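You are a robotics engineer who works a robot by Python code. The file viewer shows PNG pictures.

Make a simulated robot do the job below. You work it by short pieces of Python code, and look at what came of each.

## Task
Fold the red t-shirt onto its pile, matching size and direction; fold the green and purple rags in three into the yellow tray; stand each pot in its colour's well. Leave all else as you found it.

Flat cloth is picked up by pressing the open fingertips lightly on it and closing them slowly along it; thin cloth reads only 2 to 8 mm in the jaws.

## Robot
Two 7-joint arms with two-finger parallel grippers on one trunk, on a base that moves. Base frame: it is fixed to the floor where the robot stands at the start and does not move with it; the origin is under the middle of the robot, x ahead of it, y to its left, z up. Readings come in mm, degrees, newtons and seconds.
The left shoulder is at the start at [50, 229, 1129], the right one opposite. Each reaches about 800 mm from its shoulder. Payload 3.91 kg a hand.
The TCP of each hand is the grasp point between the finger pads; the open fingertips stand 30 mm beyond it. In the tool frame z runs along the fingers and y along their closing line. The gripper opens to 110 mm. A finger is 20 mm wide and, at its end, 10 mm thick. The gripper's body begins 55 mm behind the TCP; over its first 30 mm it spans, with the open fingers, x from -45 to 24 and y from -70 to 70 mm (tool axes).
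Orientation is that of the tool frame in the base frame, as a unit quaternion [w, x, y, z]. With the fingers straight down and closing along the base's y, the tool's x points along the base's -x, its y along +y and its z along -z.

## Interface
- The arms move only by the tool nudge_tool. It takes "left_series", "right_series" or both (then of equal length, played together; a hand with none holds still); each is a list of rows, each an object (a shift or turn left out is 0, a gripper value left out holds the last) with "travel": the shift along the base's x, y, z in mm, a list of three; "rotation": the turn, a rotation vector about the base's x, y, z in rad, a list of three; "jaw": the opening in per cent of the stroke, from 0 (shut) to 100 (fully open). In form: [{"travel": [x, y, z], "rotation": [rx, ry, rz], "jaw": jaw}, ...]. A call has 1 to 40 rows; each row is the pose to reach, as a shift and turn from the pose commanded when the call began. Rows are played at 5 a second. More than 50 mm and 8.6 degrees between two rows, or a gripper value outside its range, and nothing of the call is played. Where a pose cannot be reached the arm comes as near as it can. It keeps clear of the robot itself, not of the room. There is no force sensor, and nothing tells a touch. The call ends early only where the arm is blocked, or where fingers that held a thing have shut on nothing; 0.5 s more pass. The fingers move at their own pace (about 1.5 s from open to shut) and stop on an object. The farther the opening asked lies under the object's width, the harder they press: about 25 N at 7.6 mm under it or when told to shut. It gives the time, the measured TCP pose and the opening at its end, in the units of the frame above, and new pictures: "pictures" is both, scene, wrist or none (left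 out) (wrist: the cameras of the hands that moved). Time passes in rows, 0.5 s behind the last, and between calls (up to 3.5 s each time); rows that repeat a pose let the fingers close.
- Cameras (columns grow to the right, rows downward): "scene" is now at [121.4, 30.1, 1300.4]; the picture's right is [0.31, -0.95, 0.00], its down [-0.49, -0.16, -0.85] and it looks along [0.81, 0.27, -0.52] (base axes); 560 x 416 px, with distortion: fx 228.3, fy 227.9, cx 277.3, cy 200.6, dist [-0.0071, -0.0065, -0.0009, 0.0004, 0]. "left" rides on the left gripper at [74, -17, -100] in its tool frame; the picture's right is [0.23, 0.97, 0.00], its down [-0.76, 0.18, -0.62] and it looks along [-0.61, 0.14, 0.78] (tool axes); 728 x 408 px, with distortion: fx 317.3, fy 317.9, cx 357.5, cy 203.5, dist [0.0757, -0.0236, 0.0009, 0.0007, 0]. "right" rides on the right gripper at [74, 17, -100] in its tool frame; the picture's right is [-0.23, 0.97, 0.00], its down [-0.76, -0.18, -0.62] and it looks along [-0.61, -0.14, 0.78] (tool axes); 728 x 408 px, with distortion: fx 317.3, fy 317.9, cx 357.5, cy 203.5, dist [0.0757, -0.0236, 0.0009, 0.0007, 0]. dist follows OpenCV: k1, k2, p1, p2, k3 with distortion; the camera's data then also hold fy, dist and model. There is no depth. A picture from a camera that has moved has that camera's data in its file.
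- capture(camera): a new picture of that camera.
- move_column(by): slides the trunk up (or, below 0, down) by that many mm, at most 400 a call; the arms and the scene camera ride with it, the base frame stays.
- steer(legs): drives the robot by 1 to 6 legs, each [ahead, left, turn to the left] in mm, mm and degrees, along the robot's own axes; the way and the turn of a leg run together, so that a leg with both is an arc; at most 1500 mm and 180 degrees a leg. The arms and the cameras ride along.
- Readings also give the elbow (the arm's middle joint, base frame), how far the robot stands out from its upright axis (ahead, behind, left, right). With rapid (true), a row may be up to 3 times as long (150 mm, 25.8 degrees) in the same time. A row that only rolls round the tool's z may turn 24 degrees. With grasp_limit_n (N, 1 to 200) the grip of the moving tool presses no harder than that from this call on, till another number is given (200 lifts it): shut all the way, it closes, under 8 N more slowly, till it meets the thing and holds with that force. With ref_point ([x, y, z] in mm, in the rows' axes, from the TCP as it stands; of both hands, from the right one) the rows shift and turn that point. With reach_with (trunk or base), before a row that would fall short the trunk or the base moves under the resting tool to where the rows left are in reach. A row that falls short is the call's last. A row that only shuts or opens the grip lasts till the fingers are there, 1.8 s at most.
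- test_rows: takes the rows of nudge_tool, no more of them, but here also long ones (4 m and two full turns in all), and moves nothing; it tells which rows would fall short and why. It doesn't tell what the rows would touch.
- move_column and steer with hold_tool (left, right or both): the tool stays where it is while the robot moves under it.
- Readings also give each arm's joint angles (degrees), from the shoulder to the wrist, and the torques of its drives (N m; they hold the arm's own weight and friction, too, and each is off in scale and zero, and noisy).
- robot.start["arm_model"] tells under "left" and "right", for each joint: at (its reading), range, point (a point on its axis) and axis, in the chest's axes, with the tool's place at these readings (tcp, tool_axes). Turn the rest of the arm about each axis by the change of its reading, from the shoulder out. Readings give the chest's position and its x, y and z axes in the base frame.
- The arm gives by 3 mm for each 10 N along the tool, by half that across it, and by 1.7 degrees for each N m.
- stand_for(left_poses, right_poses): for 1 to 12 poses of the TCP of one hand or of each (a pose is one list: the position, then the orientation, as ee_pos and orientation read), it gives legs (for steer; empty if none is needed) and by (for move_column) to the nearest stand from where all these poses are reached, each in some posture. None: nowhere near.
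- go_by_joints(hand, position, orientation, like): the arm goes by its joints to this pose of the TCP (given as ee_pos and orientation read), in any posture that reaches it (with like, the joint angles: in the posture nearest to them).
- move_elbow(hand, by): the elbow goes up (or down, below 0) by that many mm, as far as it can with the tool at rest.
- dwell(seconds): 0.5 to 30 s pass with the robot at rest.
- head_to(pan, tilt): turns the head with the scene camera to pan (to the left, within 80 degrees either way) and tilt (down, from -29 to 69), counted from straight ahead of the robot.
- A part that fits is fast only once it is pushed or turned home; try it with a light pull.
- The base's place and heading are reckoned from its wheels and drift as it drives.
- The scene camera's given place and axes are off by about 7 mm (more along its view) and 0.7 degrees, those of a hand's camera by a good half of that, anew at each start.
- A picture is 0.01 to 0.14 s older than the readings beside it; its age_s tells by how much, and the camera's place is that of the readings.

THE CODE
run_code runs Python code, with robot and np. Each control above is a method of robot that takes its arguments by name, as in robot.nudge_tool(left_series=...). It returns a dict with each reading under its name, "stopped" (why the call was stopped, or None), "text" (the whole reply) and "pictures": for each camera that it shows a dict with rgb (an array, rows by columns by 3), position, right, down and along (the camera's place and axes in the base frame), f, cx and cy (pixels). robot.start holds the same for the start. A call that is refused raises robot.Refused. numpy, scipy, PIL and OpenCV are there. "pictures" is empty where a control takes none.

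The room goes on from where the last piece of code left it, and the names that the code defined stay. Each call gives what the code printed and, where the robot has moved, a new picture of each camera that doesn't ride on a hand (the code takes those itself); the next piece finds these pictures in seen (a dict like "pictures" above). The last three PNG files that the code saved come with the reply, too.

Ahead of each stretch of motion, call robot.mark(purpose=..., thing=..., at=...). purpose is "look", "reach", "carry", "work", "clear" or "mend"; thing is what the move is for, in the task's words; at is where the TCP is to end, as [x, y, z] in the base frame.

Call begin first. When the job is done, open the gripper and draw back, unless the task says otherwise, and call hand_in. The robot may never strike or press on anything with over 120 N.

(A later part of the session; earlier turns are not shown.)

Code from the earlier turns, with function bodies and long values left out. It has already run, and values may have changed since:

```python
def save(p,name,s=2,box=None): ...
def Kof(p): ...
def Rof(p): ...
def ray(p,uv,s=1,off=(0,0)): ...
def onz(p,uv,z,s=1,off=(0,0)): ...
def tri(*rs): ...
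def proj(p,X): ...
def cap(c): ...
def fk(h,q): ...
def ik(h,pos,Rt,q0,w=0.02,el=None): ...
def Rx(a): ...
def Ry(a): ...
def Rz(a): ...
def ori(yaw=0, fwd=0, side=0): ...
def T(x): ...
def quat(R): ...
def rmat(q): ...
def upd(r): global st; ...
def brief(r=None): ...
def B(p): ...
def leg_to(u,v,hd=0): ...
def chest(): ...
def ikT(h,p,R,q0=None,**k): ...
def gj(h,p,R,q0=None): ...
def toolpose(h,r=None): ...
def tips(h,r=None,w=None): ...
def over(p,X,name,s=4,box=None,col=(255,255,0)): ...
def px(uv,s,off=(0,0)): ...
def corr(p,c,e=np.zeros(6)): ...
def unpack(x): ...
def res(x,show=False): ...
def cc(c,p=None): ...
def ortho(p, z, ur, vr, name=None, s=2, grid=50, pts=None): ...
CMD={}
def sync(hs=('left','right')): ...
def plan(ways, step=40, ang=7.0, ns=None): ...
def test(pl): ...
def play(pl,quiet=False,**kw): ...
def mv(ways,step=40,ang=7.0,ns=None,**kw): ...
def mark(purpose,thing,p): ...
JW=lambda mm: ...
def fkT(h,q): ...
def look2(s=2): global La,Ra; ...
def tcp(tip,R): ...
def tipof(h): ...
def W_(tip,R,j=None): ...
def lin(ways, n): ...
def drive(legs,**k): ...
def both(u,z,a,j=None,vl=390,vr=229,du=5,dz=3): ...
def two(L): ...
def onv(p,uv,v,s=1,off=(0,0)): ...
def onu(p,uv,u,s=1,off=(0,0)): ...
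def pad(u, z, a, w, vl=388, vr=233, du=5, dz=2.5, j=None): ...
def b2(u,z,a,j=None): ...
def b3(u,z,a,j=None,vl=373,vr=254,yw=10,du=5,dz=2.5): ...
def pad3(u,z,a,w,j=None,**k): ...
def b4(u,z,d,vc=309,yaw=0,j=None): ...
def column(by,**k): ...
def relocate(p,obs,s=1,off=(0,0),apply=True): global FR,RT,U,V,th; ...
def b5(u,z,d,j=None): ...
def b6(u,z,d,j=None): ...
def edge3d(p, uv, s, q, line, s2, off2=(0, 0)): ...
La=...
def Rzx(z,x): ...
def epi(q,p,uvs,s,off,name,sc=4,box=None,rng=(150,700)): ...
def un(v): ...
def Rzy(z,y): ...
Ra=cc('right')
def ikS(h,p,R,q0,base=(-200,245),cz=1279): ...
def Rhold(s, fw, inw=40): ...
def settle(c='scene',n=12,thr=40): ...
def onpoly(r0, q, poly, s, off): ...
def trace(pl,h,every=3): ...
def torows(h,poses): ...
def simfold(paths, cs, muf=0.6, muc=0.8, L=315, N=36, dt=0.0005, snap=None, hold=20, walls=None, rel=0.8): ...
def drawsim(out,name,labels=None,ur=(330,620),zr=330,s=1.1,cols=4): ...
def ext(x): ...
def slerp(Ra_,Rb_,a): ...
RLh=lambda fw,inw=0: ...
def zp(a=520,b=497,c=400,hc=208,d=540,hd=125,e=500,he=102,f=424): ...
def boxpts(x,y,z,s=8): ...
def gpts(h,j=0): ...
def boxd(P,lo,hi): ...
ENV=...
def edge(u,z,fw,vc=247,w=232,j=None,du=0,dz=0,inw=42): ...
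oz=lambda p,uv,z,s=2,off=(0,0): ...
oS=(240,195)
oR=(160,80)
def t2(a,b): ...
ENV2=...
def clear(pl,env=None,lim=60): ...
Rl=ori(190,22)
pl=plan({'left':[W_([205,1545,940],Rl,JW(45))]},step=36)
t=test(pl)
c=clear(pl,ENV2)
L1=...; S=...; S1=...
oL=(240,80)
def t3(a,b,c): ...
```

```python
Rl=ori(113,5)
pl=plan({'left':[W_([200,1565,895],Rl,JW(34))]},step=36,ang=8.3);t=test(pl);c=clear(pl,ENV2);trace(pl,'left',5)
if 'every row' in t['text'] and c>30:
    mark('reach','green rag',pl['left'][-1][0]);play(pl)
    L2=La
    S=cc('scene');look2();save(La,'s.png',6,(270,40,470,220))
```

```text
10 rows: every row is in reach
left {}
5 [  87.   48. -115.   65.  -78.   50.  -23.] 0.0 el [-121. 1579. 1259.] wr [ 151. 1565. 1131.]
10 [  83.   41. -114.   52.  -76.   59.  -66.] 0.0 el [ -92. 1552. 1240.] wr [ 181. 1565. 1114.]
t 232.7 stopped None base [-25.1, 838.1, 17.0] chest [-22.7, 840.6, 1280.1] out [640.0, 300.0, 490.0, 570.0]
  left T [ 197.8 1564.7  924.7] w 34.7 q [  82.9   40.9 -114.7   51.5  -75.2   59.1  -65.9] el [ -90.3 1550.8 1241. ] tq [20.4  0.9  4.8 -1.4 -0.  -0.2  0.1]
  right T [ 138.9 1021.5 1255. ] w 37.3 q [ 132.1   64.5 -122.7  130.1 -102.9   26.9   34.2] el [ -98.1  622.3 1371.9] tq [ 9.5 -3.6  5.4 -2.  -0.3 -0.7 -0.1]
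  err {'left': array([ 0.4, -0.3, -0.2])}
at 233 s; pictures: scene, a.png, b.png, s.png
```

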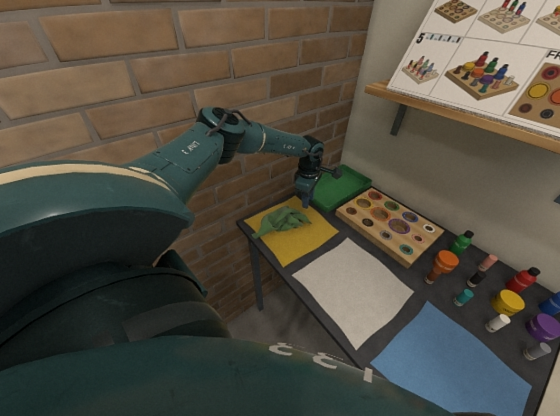

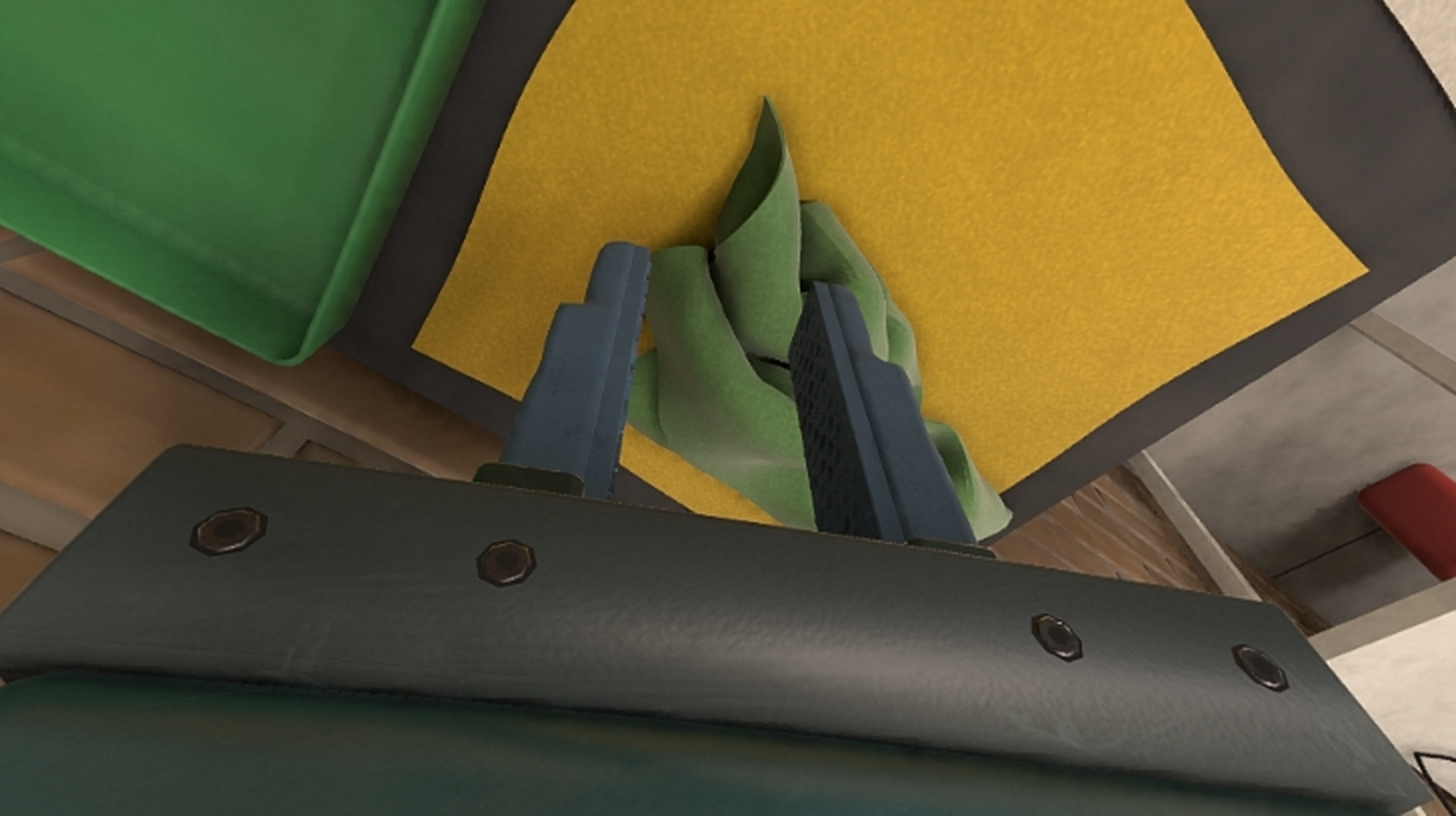

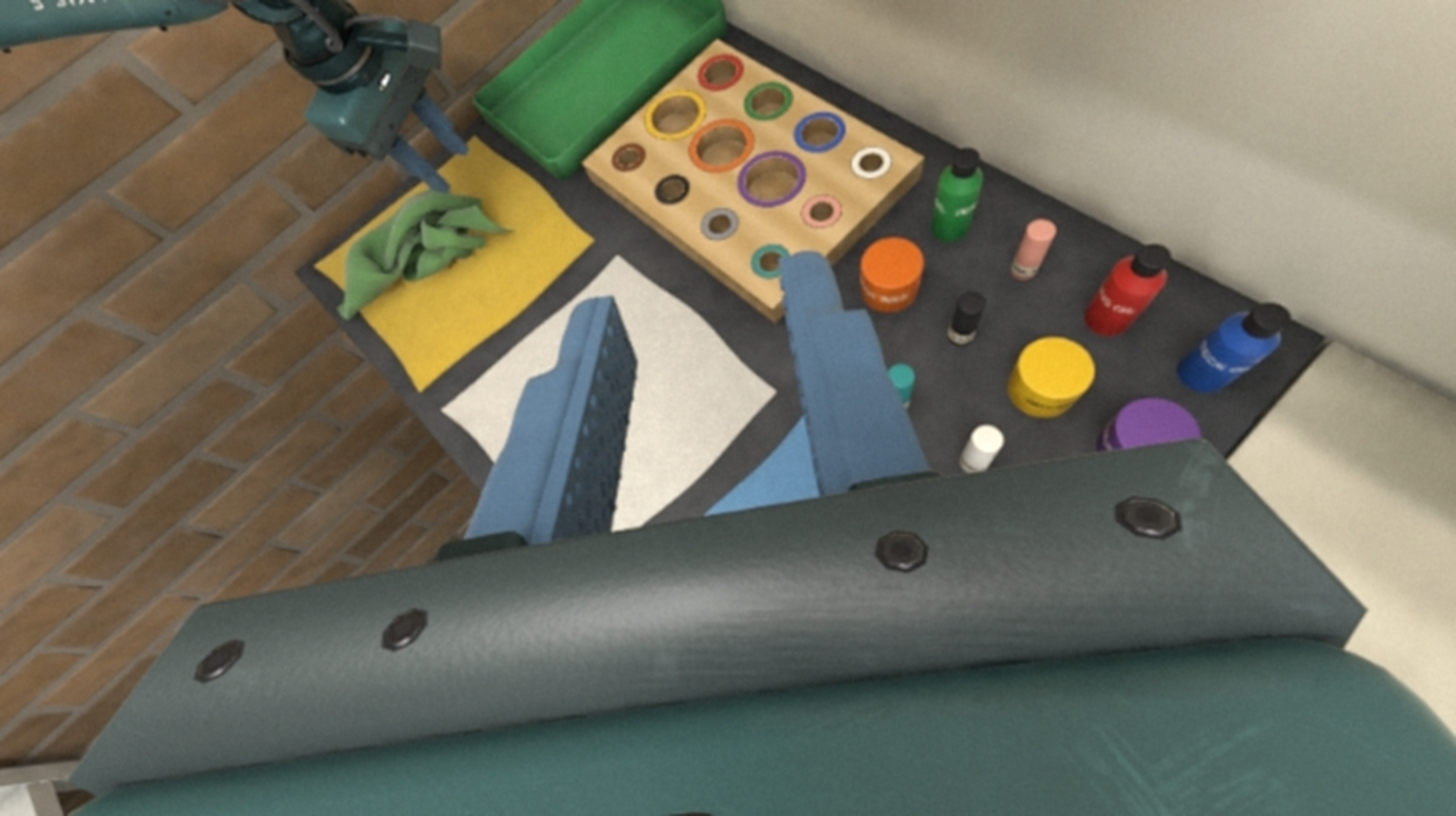

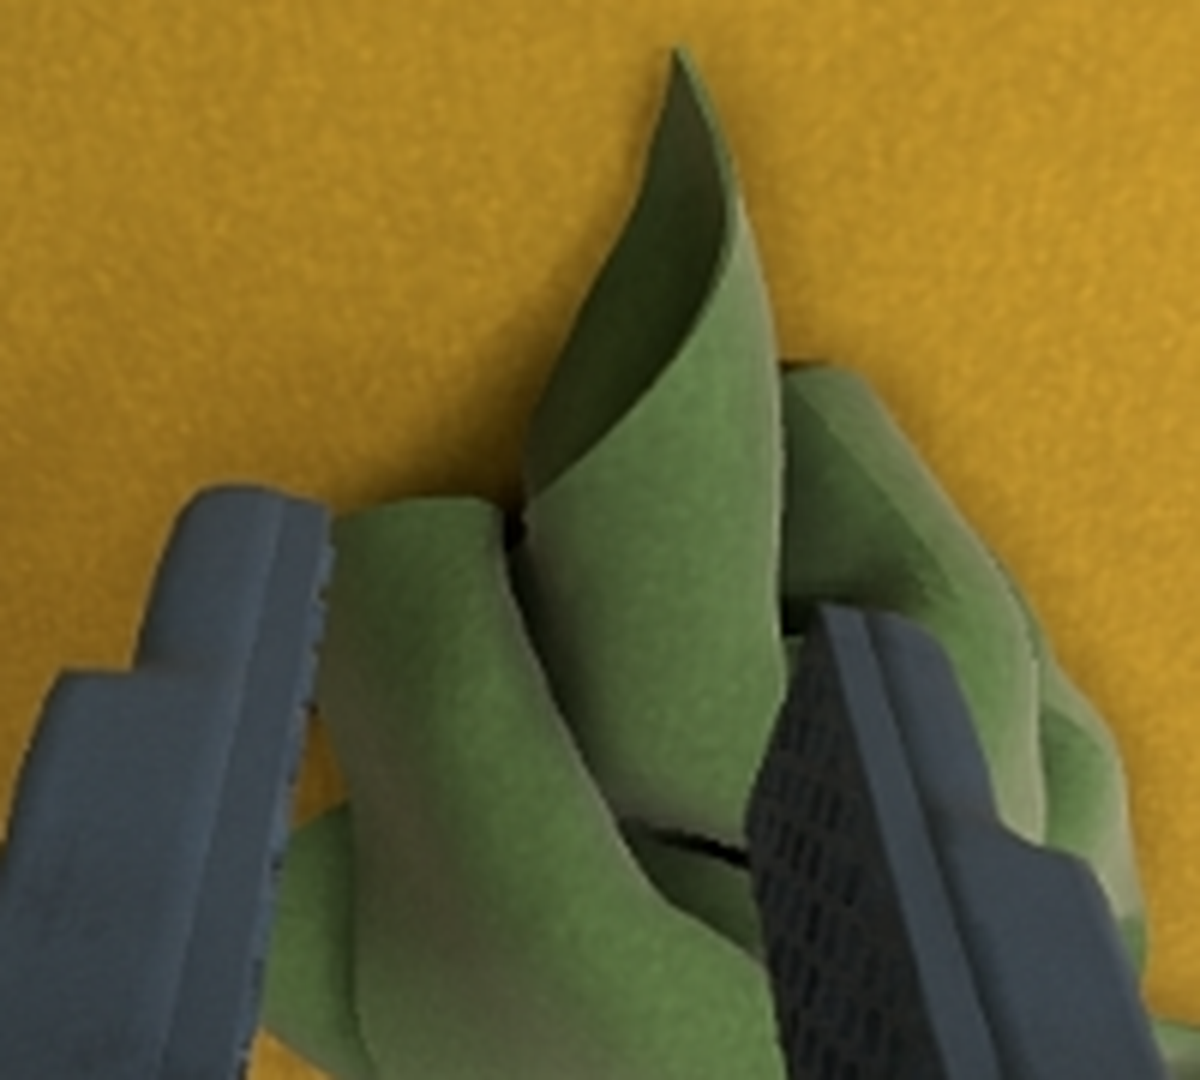

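```python
oA=(270,40)
X,e=tri(ray(L2,(693,254),2),ray(La,(678,48),6,oA));c2=T(X);print('tip',c2,e)
X,e=tri(ray(L2,(348,148),2),ray(La,(632,425),2));print('c3?',T(X),e)
up2=[(968,425),(930,490),(880,550),(820,548),(760,535),(715,515),(672,495)]
lo2=[(965,422),(880,425),(800,422),(730,412),(680,402)]
for uv in [(705,100),(728,180),(725,260),(690,340),(620,420)]: print('up',uv,onpoly(ray(La,uv,6,oA),L2,up2,9,oL))
for uv in [(660,120),(635,200),(585,295),(560,350)]: print('lo',uv,onpoly(ray(La,uv,6,oA),L2,lo2,9,oL))
print(oz(La,(678,48),804,6,oA),oz(L2,(693,254),804))
X,e=tri(ray(L2,(525,177),2),ray(La,(410,498),6,oA));print('lobe',T(X),e)
print('cam',T(La['position']),T(L2['position']))
print(oz(La,(1368,270),802),oz(L1,(560,275),802),oz(La,(412,347),802),oz(S1,(735,492),802,2.5))
```

```text
tip [ 208.9 1538.3  813.2] [0.8, 0.8]
c3? [ 191.7 1653.8  840.6] [8.8, 8.8]
up (705, 100) (array([ 205.7, 1539.2,  822.2]), 0.0)
up (728, 180) (array([ 200.9, 1541.8,  831.8]), 0.0)
up (725, 260) (array([ 199.1, 1544.7,  846. ]), 0.0)
up (690, 340) (array([ 201.3, 1547.1,  866.7]), 0.0)
up (620, 420) (array([ 206.2, 1549. ,  889.8]), 0.0)
lo (660, 120) (array([ 209.5, 1540.9,  835.4]), 0.3)
lo (635, 200) (array([ 209.9, 1543.7,  855.4]), 0.1)
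lo (585, 295) (array([ 211. , 1546.8,  876.8]), 0.6)
lo (560, 350) (array([ 211.5, 1548.2,  887.1]), 0.8)
[ 209. 1540.  804.] [ 208. 1537.  804.]
lobe [ 205.7 1611.1  773.6] [5.5, 5.5]
cam [ 232.  1509.4 1025.2] [ 216.7 1575.  1081.7]
[  12. 1465.  802.] [   7. 1462.  802.] [ 267. 1702.  802.] [ 258. 1706.  802.]
at 233 s; pictures: none, as the robot has not moved
```

```python
def shifted(p,uv,s,off,X):
    o,d=ray(p,uv,s,off);Xb=B(X);q=dict(p);q['position']=np.array(p['position'])+((Xb-o)-d*((Xb-o)@d));return q
c2=np.array([209,1538.6,811])
Rs=shifted(Ra,(718,428),14,(205,85),c2);Ss=shifted(S,(585,425),18,(280,200),c2)
upR=[(718,428),(650,405),(590,370),(540,330),(495,280),(470,245)]
upS=[(585,425),(550,385),(520,350),(490,300),(465,270),(430,250),(390,245)]
for uv in [(705,100),(728,180),(725,260),(690,340),(620,420),(535,495)]: print('up',uv,onpoly(ray(La,uv,6,oA),Rs,upR,14,(205,85)),onpoly(ray(La,uv,6,oA),Ss,upS,18,(280,200)))
for uv in [(660,120),(635,200),(585,295),(540,400)]: print('lo',uv,oz(La,uv,806,6,oA))
for uv in [(880,425),(800,422),(680,402)]: print('lo2',oz(L2,uv,806,9,oL))
for uv in [(770,310),(783,450)]: print('belly',oz(La,uv,822,6,oA))
print('next lobe',oz(La,(830,368),815,6,oA),oz(La,(830,368),803,6,oA))
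```

```text
up (705, 100) (array([ 205.2, 1539.9,  817.7]), 0.0) (array([ 205.2, 1539.9,  817.5]), 0.1)
up (728, 180) (array([ 200.4, 1542.4,  828.8]), 0.0) (array([ 200. , 1542.8,  826.5]), 0.0)
up (725, 260) (array([ 197.9, 1546.2,  838.6]), 0.0) (array([ 196.8, 1547.3,  833. ]), 0.1)
up (690, 340) (array([ 197.6, 1551.7,  847.7]), 0.0) (array([ 195.9, 1553.7,  838.8]), 0.1)
up (620, 420) (array([ 198.7, 1560.8,  849.3]), 0.2) (array([ 197. , 1563.2,  841.2]), 0.0)
up (535, 495) (array([ 199.6, 1575.2,  837.4]), 1.1) (array([ 198.6, 1575.5,  837.8]), 0.0)
lo (660, 120) [ 206. 1546.  806.]
lo (635, 200) [ 204. 1554.  806.]
lo (585, 295) [ 202. 1565.  806.]
lo (540, 400) [ 199. 1577.  806.]
lo2 [ 205. 1544.  806.]
lo2 [ 203. 1551.  806.]
lo2 [ 201. 1562.  806.]
belly [ 188. 1551.  822.]
belly [ 177. 1561.  822.]
next lobe [ 177. 1553.  815.] [ 174. 1555.  803.]
at 233 s; pictures: none, as the robot has not moved
```

```python
X,e=tri(ray(L1,(560,275),2),ray(La,(1368,270),2));print('yellow corner',T(X),e)
print('wood shelf corner',onu(S,(912*1,213),380,2.5),onu(S,(912,213),340,2.5))
f=Rz(15)@np.array([0,np.cos(np.radians(41)),-np.sin(np.radians(41))]);Rg=Rzx(f,[0,0,-1])
tg=np.array([194,1559,818.])
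sh=np.array([105,0,0])
ways=[W_(np.array([205,1520,900])-sh,slerp(CMD['left'][1],Rg,0.6),JW(32)),W_(tg-55*f+[0,0,8]-sh,Rg,JW(32)),W_(tg-sh,Rg,JW(32))]
pl={'left':ways};t=test(pl);trace(pl,'left',1)
clear({'left':[(p+sh,R,j) for p,R,j in ways]},ENV2)
```

```text
yellow corner [   4.3 1463.   794.1] [0.5, 0.5]
wood shelf corner [ 380.  1573.4 1248.6] [ 340.  1547.3 1260.5]
3 rows: every row is in reach
1 [  92.   38. -129.   85. -103.   76.  -26.] 0.0 el [ -80. 1542. 1275.] wr [ 123. 1417. 1093.]
2 [  81.   21. -135.   68. -105.   86.  -25.] 0.0 el [ -35. 1468. 1223.] wr [ 143. 1359. 1006.]
3 [  76.   23. -136.   61. -108.   79.  -27.] 0.0 el [ -46. 1474. 1193.] wr [ 132. 1399.  962.]
left {'table': (19, 3), 'gtray': (38, 3), 'board': (8, 3)}
at 233 s; pictures: scene
```

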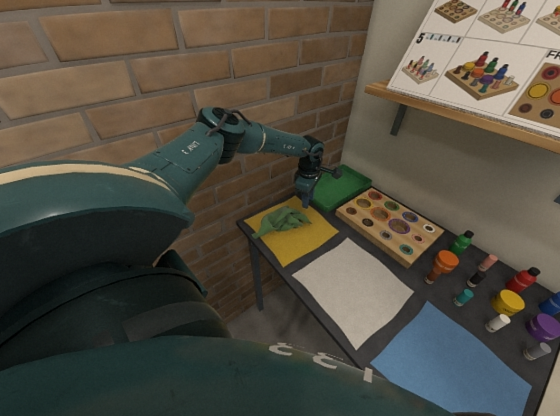

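```python
print('bottom edge',[oz(L2,uv,799) for uv in [(835,8),(1100,148),(1370,277)]])
X,e=tri(ray(S,(840,527),2.5),ray(Ra,(583,160),2));print('top corner L',T(X),e)
X,e=tri(ray(S,(1022,660),2.5),ray(Ra,(778,310),2));print('top corner R',T(X),e)
for yaw,pit in [(15,41),(8,43),(5,45)]:
    f=Rz(yaw)@np.array([0,np.cos(np.radians(pit)),-np.sin(np.radians(pit))]);Rg=Rzx(f,[0,0,-1]);clear({'left':[W_(tg,Rg,JW(32))]},ENV2)
```

```text
bottom edge [array([ 315., 1516.,  799.]), array([ 313., 1382.,  799.]), array([ 314., 1215.,  799.])]
top corner L [ 309.2 1524.7  834.8] [4.2, 4.2]
top corner R [ 317.6 1231.4  820. ] [0.7, 0.7]
left {'table': (19, 1), 'gtray': (38, 1), 'board': (8, 1)}
left {'table': (25, 1), 'gtray': (45, 1), 'board': (24, 1)}
left {'table': (30, 1), 'gtray': (47, 1), 'board': (28, 1)}
at 233 s; pictures: none, as the robot has not moved
```

```python
ENV2['board']=((308,1200,801),(560,1530,835))
f=Rz(13)@np.array([0,np.cos(np.radians(40)),-np.sin(np.radians(40))]);Rg=Rzx(f,[0,0,-1])
mark('reach','green rag',tcp(tg-50*f,Rg))
jl=CMD['left'][2]
drive([[104,-14,0]],hold_tool='left')
pl=plan({'left':[W_([203,1530,885],slerp(CMD['left'][1],Rg,0.55),JW(32)),W_(tg-50*f+[0,0,4],Rg,JW(32))]},ang=8,step=30);t=test(pl);c=clear(pl,ENV2)
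if 'every row' in t['text'] and c>15:
    play(pl);L3=La
    S=cc('scene');look2();save(La,'s.png',6,(270,40,470,220))
```

```text
t 235.5 stopped None base [84.2, 853.9, 16.8] chest [83.4, 857.8, 1280.0] out [530.0, 300.0, 560.0, 570.0]
  left T [ 199.5 1566.1  924.5] w 34.7 q [  88.8   61.3 -119.9   84.2  -88.6   54.4  -51. ] el [ -71.4 1613.7 1266.8] tq [15.4 -0.2  6.6 -0.9  0.1 -0.1  0. ]
  right T [ 246.4 1021.1 1254.8] w 37.3 q [ 132.1   64.5 -122.7  130.1 -102.8   26.9   34.2] el [   9.5  622.4 1372. ] tq [ 9.8 -3.6  5.2 -1.6 -0.3 -0.7 -0.1]
  base T [-220.4 1094.     0. ] 7.263986865996523
7 rows: every row is in reach
left {'table': (53, 7), 'gtray': (58, 7), 'board': (38, 7)}
t 237.5 stopped None base [84.3, 853.9, 16.8] chest [82.5, 858.2, 1280.8] out [540.0, 300.0, 420.0, 570.0]
  left T [ 206.9 1499.5  873.4] w 31.9 q [  76.9   24.5 -127.4   69.  -113.9   89.4  -25.7] el [  61.3 1480.7 1204. ] tq [18.8 -0.1  4.1 -1.2 -0.3  0.7  0. ]
  right T [ 245.8 1021.8 1255. ] w 37.3 q [ 132.1   64.5 -122.8  130.1 -103.1   26.9   34.3] el [   9.5  622.4 1372. ] tq [ 9.7 -3.2  5.2 -1.9 -0.3 -0.7 -0.1]
  err {'left': array([-0.9,  0.3, -0. ])}
at 237 s; pictures: scene, a.png, b.png, s.png
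```

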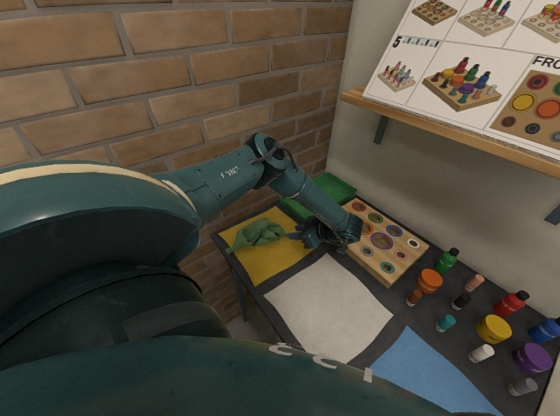

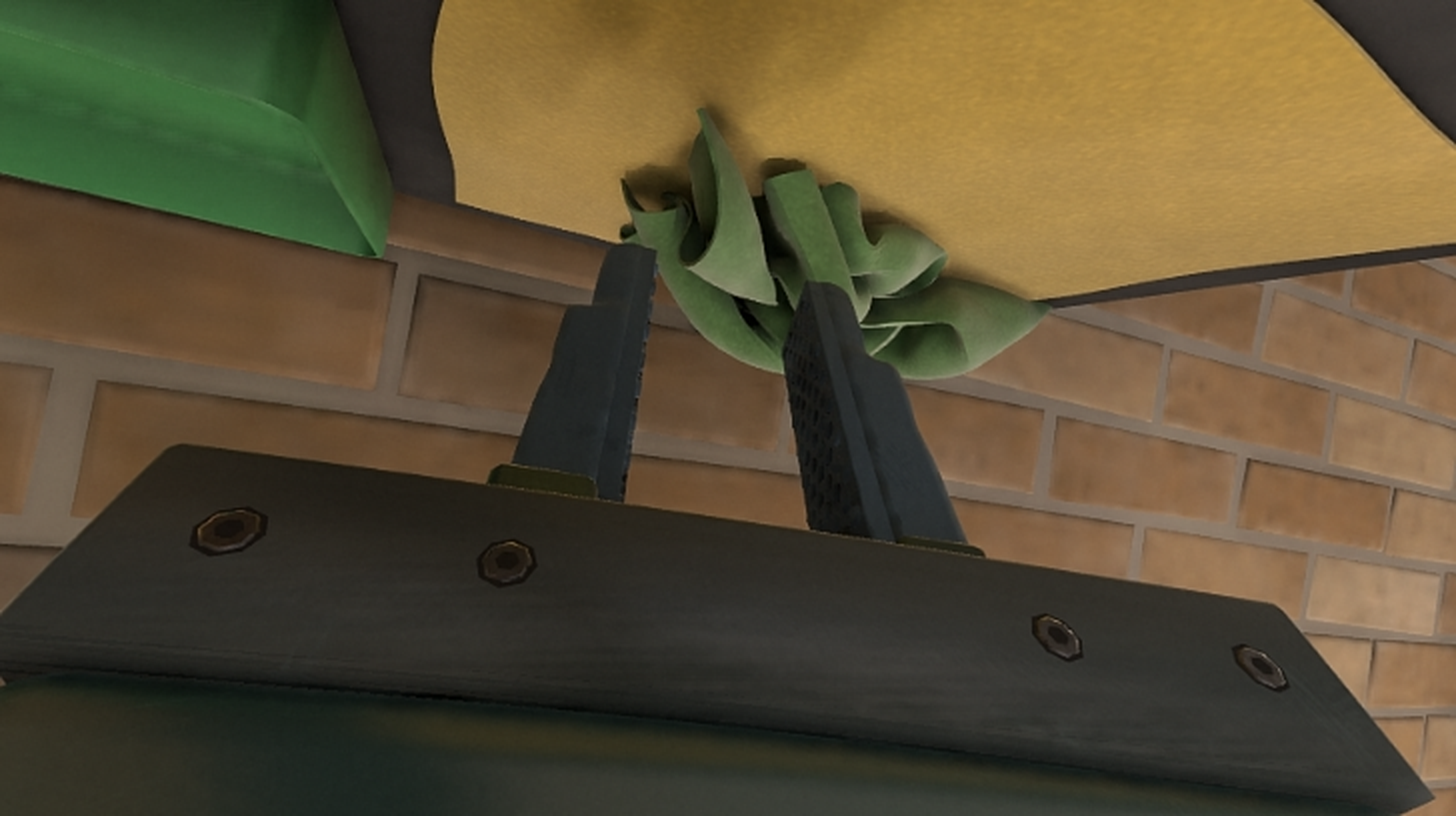

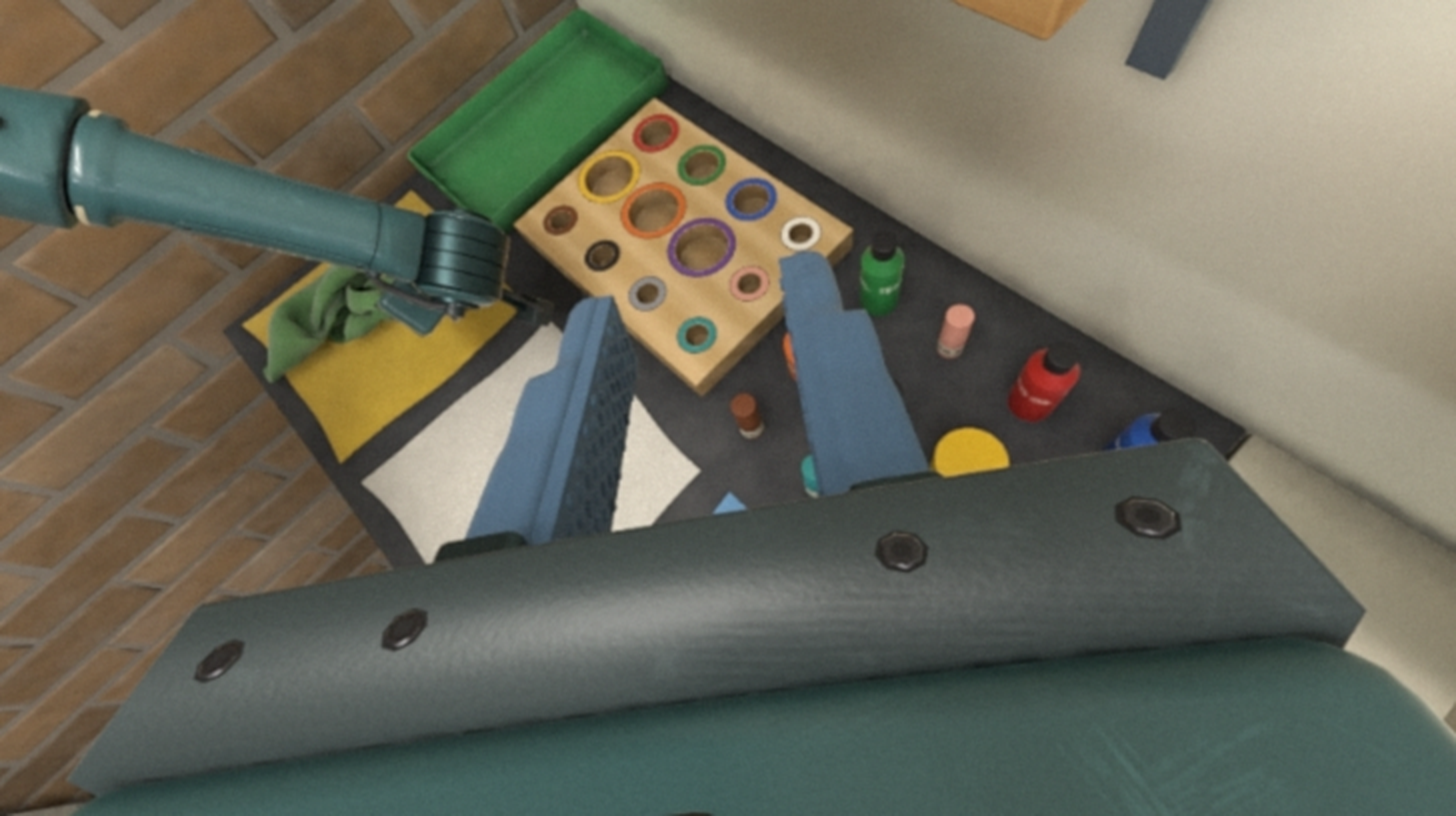

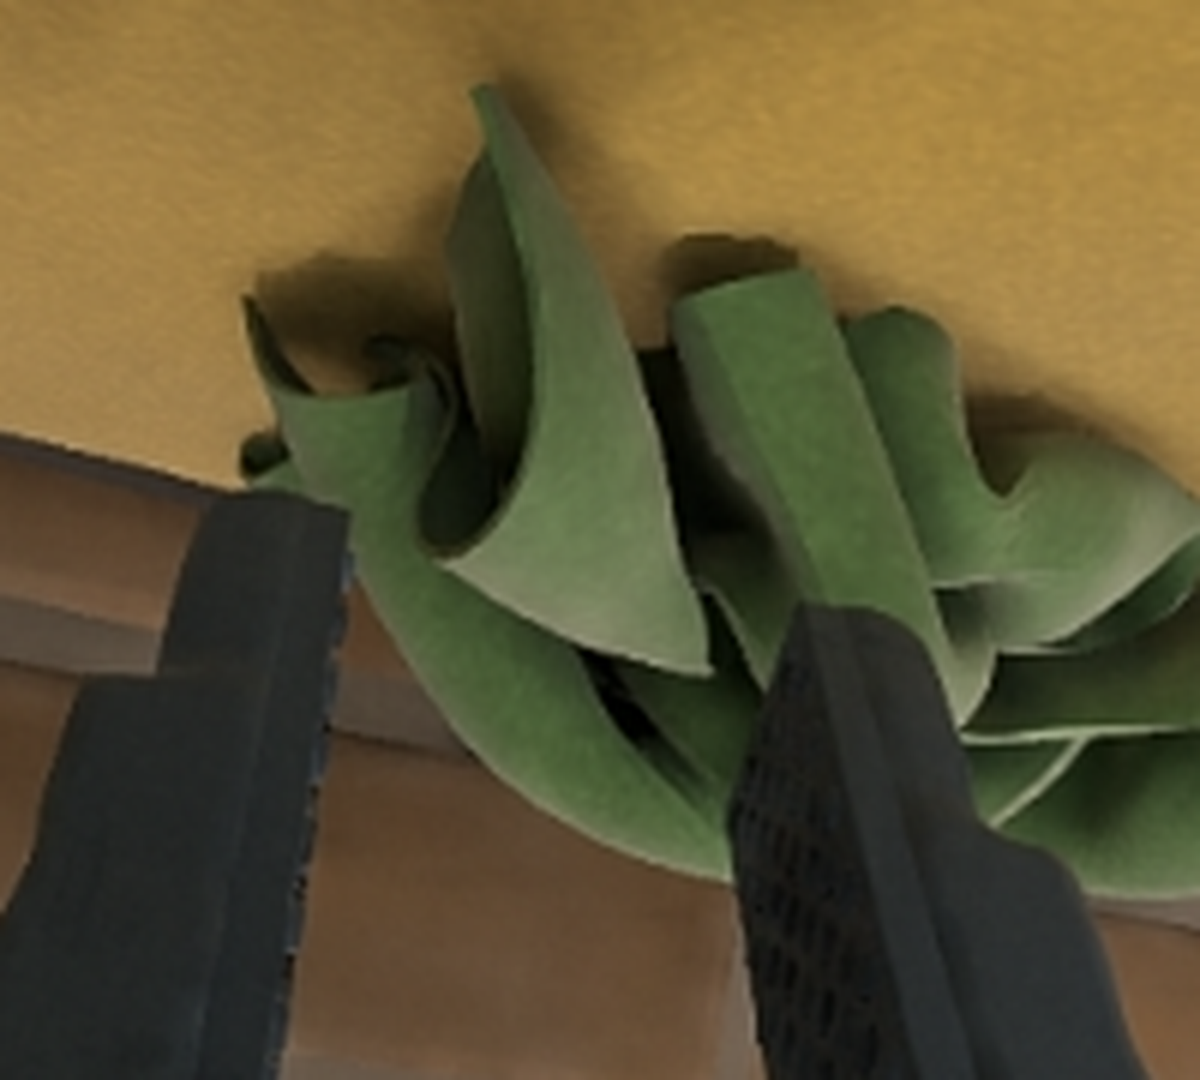

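```python
X,e=tri(ray(L3,(678,48),6,oA),ray(La,(482,88),6,oA));c2=T(X);Rg=CMD['left'][1];tl=tipof('left');print('tip',c2,e,'tool',Rg.T@(c2-tl))
X,e=tri(ray(L3,(412,347),2),ray(La,(456,202),2));print('yellow far corner',T(X),e)
up3=[(678,48),(705,100),(728,180),(725,260),(690,340),(620,420),(535,495)]
lo3=[(678,48),(660,120),(635,200),(585,295),(540,400),(522,470)]
for uv in [(495,160),(525,270),(530,400),(515,480),(480,535)]:
    P,e=onpoly(ray(La,uv,6,oA),L3,up3,6,oA);print('up',P,e,(Rg.T@(P-tl)).round(0))
for uv in [(470,175),(448,240),(455,300)]:
    P,e=onpoly(ray(La,uv,6,oA),L3,lo3,6,oA);print('lo',P,e,(Rg.T@(P-tl)).round(0))
X,e=tri(ray(L3,(830,368),6,oA),ray(La,(800,270),6,oA));print('lobe',T(X),e,Rg.T@(T(X)-tl))
print('target',Rg.T@(tg-tl))
```

```text
tip [ 209.5 1539.5  806.8] [0.4, 0.4] tool [ 26.1 -10.7  42.6]
yellow far corner [ 268.2 1701.8  801.9] [1.1, 1.1]
up [ 207.9 1539.3  812.1] 0.0 [22. -9. 39.]
up [ 203.2 1541.1  819.2] 0.0 [15. -5. 37.]
up [ 200.5 1542.3  829.1] 0.0 [ 6. -3. 32.]
up [ 200.5 1542.5  835.9] 0.0 [ 1. -3. 28.]
up [ 203.8 1539.3  842.2] 0.0 [-2. -5. 21.]
lo [ 209.9 1538.4  814.4] 0.1 [ 21. -11.  37.]
lo [ 210.8 1537.6  820.3] 0.3 [ 17. -12.  32.]
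lo [ 208.3 1542.9  822.7] 0.0 [ 12. -10.  35.]
lobe [ 173.3 1554.4  805.1] [1.4, 1.4] [12.9 21.2 61. ]
target [ 3.1 -0.  52.6]
at 237 s; pictures: none, as the robot has not moved
```

```python
tg=tl+Rg@np.array([5.5,-2,54]);print(tg)
pl=lin({'left':[W_(tl+Rg@np.array([5.5,-2,25]),Rg,JW(32)),W_(tg,Rg,JW(29)),W_(tg,Rg,JW(12)),W_(tg,Rg,0)]},[2,3,3,1]);t=test(pl);c=clear(pl,ENV2)
if 'every row' in t['text'] and c>10:
    mark('reach','green rag',tcp(tg,Rg));play(pl)
    S=cc('scene');look2();save(La,'s.png',6,(270,40,470,220))
```

```text
[ 196.1 1559.   815.2]
9 rows: every row is in reach
left {'table': (14, 9), 'gtray': (38, 5), 'board': (28, 5)}
t 240.4 stopped None base [84.3, 853.9, 16.8] chest [83.0, 858.2, 1280.1] out [540.0, 300.0, 420.0, 570.0]
  left T [ 201.5 1537.   834.5] w 1.8 q [  70.3   26.2 -124.9   61.1 -118.8   84.5  -29.7] el [  46.  1486.5 1173. ] tq [18.7  1.4  3.6 -1.  -0.4  0.6  0. ]
  right T [ 246.2 1021.4 1254.9] w 37.3 q [ 132.2   64.5 -122.7  130.1 -102.8   26.9   34.2] el [   9.5  622.4 1372. ] tq [ 9.8 -3.5  5.2 -1.7 -0.3 -0.7 -0.1]
  err {'left': array([0.3, 0.4, 0. ])}
at 240 s; pictures: scene, a.png, b.png, s.png
```

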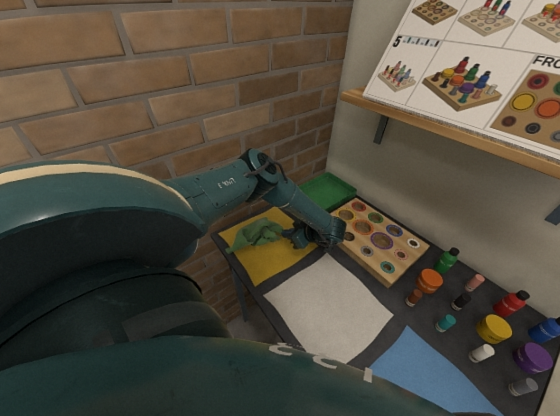

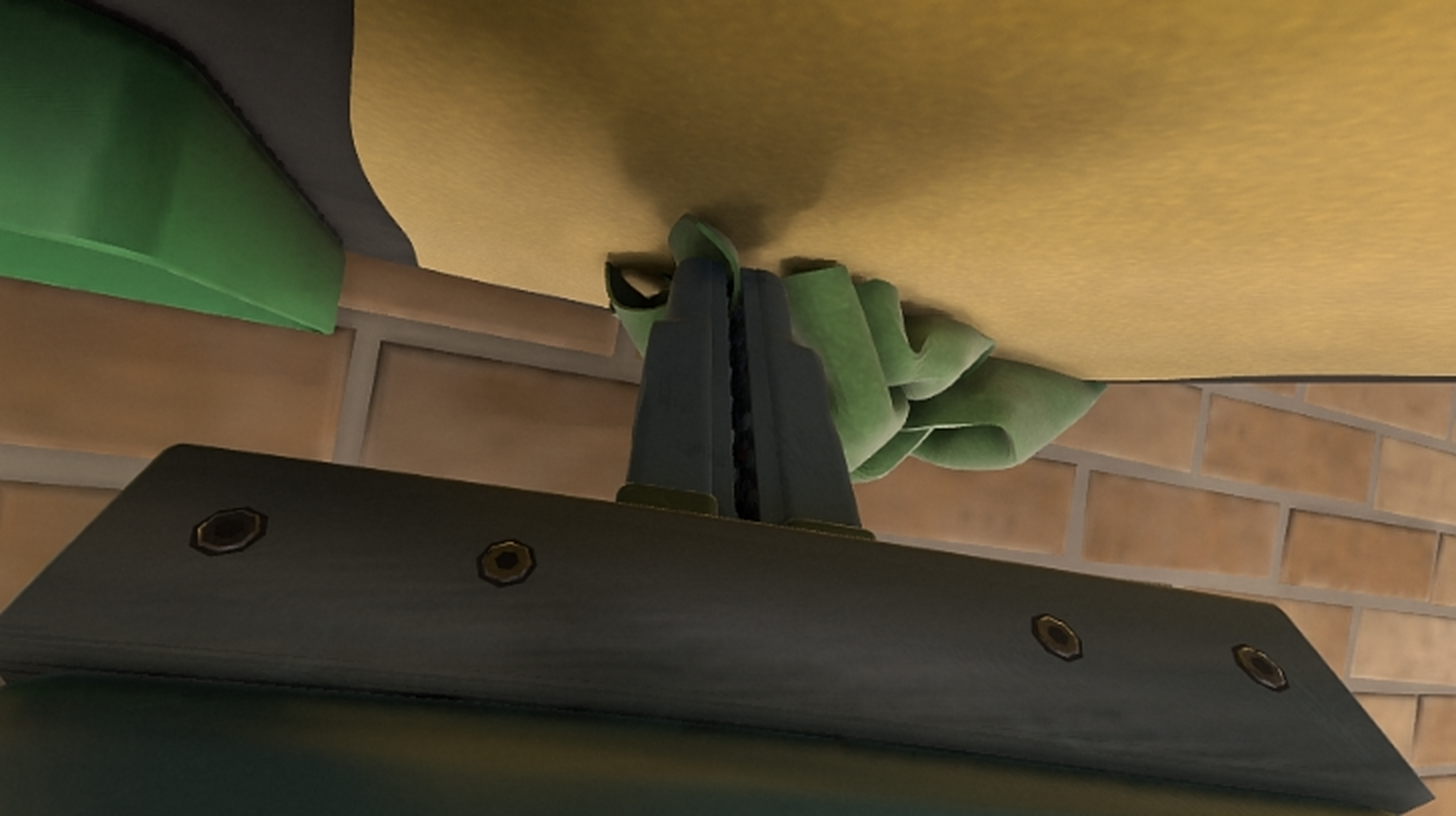

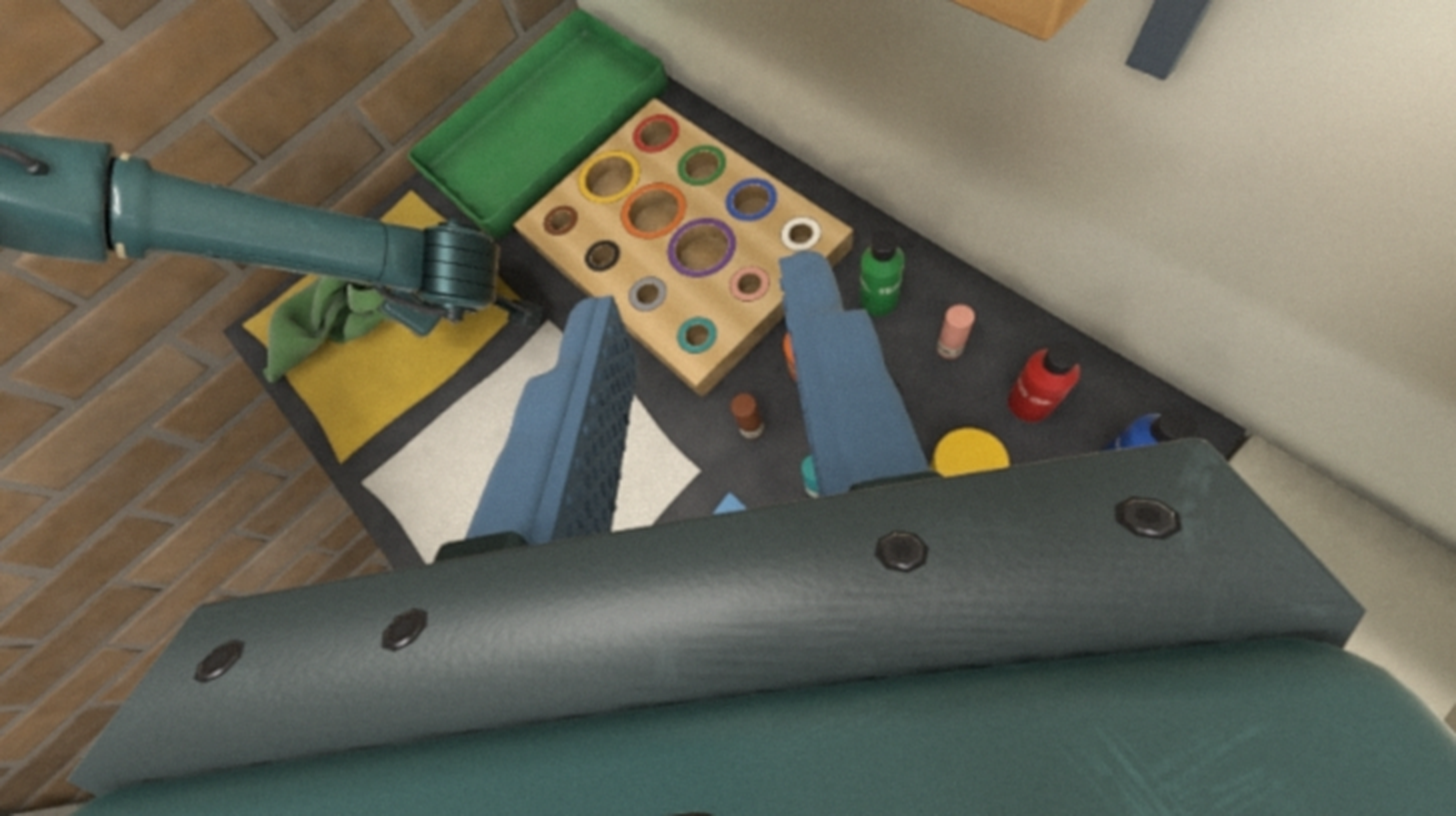

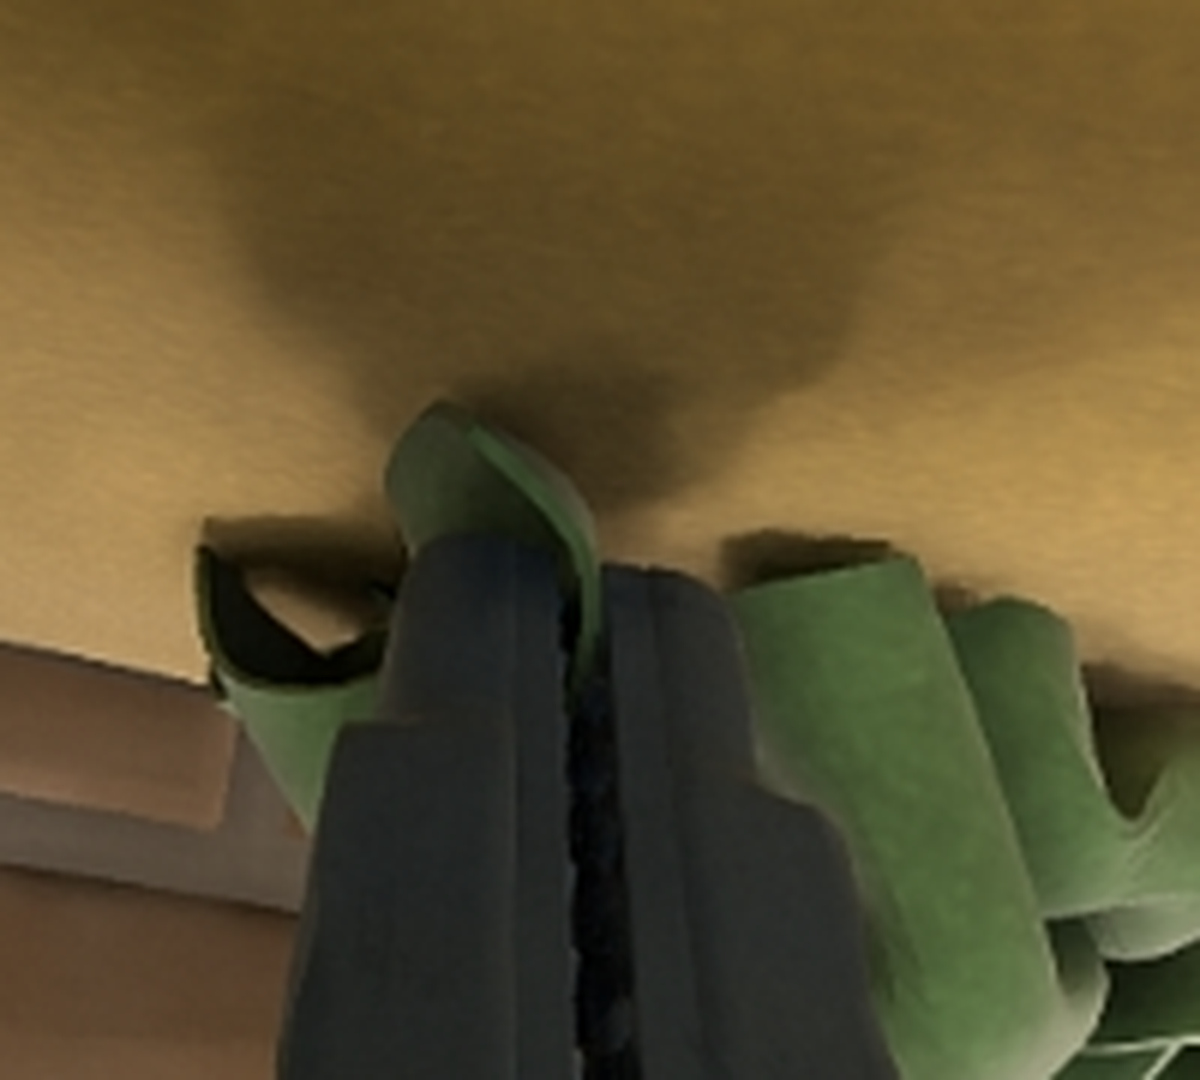

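```python
Rv=ori(97,5)
Rtop=Rz(7)@Ry(-8)@Rx(-20)@ori(90)
ways=[W_([175,1568,900],slerp(Rg,Rv,0.3)),W_([145,1570,1050],slerp(Rg,Rv,0.62)),W_([135,1550,1215],slerp(Rg,Rv,0.8)),W_([140,1440,1275],Rv),W_([150,1270,1285],Rtop)]
pl=plan({'left':ways},step=32,ang=7,ns=[4,5,5,4,7]);t=test(pl);c=clear(pl,ENV2);trace(pl,'left',3)
```

```text
26 rows: every row is in reach
left {'table': (42, 1), 'gtray': (49, 1), 'board': (46, 1)}
3 [  82.   43. -123.   85. -118.   83.  -31.] 0.0 el [   8. 1559. 1236.] wr [ 205. 1432. 1048.]
6 [  94.   58. -119.  101. -114.   85.  -39.] 0.0 el [ -57. 1607. 1282.] wr [ 175. 1467. 1151.]
9 [ 105.   71. -112.  109. -104.   91.  -50.] 0.0 el [-120. 1631. 1304.] wr [ 147. 1499. 1258.]
12 [ 115.   73. -105.  109.  -94.  101.  -55.] 0.0 el [-138. 1634. 1321.] wr [ 134. 1509. 1353.]
15 [ 122.   71. -100.  105.  -85.  109.  -57.] 0.0 el [-135. 1630. 1340.] wr [ 126. 1512. 1432.]
18 [126.  64. -95. 105. -72. 110. -47.] 0.0 el [-108. 1615. 1369.] wr [ 122. 1461. 1487.]
21 [125.  58. -92. 108. -64. 102. -37.] 0.0 el [ -85. 1601. 1384.] wr [ 118. 1409. 1497.]
24 [124.  53. -89. 110. -60.  92. -29.] 0.0 el [ -63. 1587. 1392.] wr [ 114. 1367. 1495.]
26 [122.  50. -88. 112. -59.  85. -25.] 0.0 el [ -49. 1577. 1396.] wr [ 112. 1341. 1490.]
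at 240 s; pictures: scene
```

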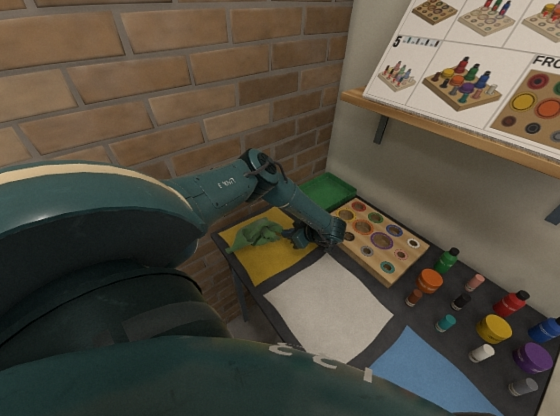

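```python
ways=[W_([175,1566,900],slerp(Rg,Rv,0.28)),W_([150,1555,1050],slerp(Rg,Rv,0.55)),W_([140,1525,1215],slerp(Rg,Rv,0.75)),W_([142,1430,1275],Rv),W_([150,1270,1285],Rtop)]
pl=plan({'left':ways},step=32,ang=7,ns=[4,5,5,4,8]);t=test(pl);c=clear(pl,ENV2)
if 'every row' in t['text'] and c>10:
    mark('carry','green rag',pl['left'][-1][0]);play(pl)
    S=cc('scene');save(S,'s.png',2.5);look2()
```

```text
27 rows: every row is in reach
left {'table': (42, 1), 'gtray': (49, 1), 'board': (47, 1)}
t 246.3 stopped None base [84.3, 853.9, 16.8] chest [83.1, 858.0, 1279.3] out [500.0, 300.0, 510.0, 570.0]
  left T [ 145.1 1278.9 1313.1] w 1.8 q [122.9  49.6 -88.5 111.3 -58.6  84.7 -25.2] el [ -49.3 1576.6 1397.1] tq [12.8 -1.9  6.6 -2.3  0.  -0.5 -0. ]
  right T [ 246.5 1021.3 1255. ] w 37.3 q [ 132.3   64.4 -122.7  130.  -102.6   27.    34.1] el [   9.5  622.4 1372. ] tq [ 9.6 -3.8  5.3 -1.8 -0.2 -0.7 -0.1]
  err {'left': array([ 0.3, -0.8,  0.2])}
at 248 s; pictures: scene, s.png, a.png, b.png
```

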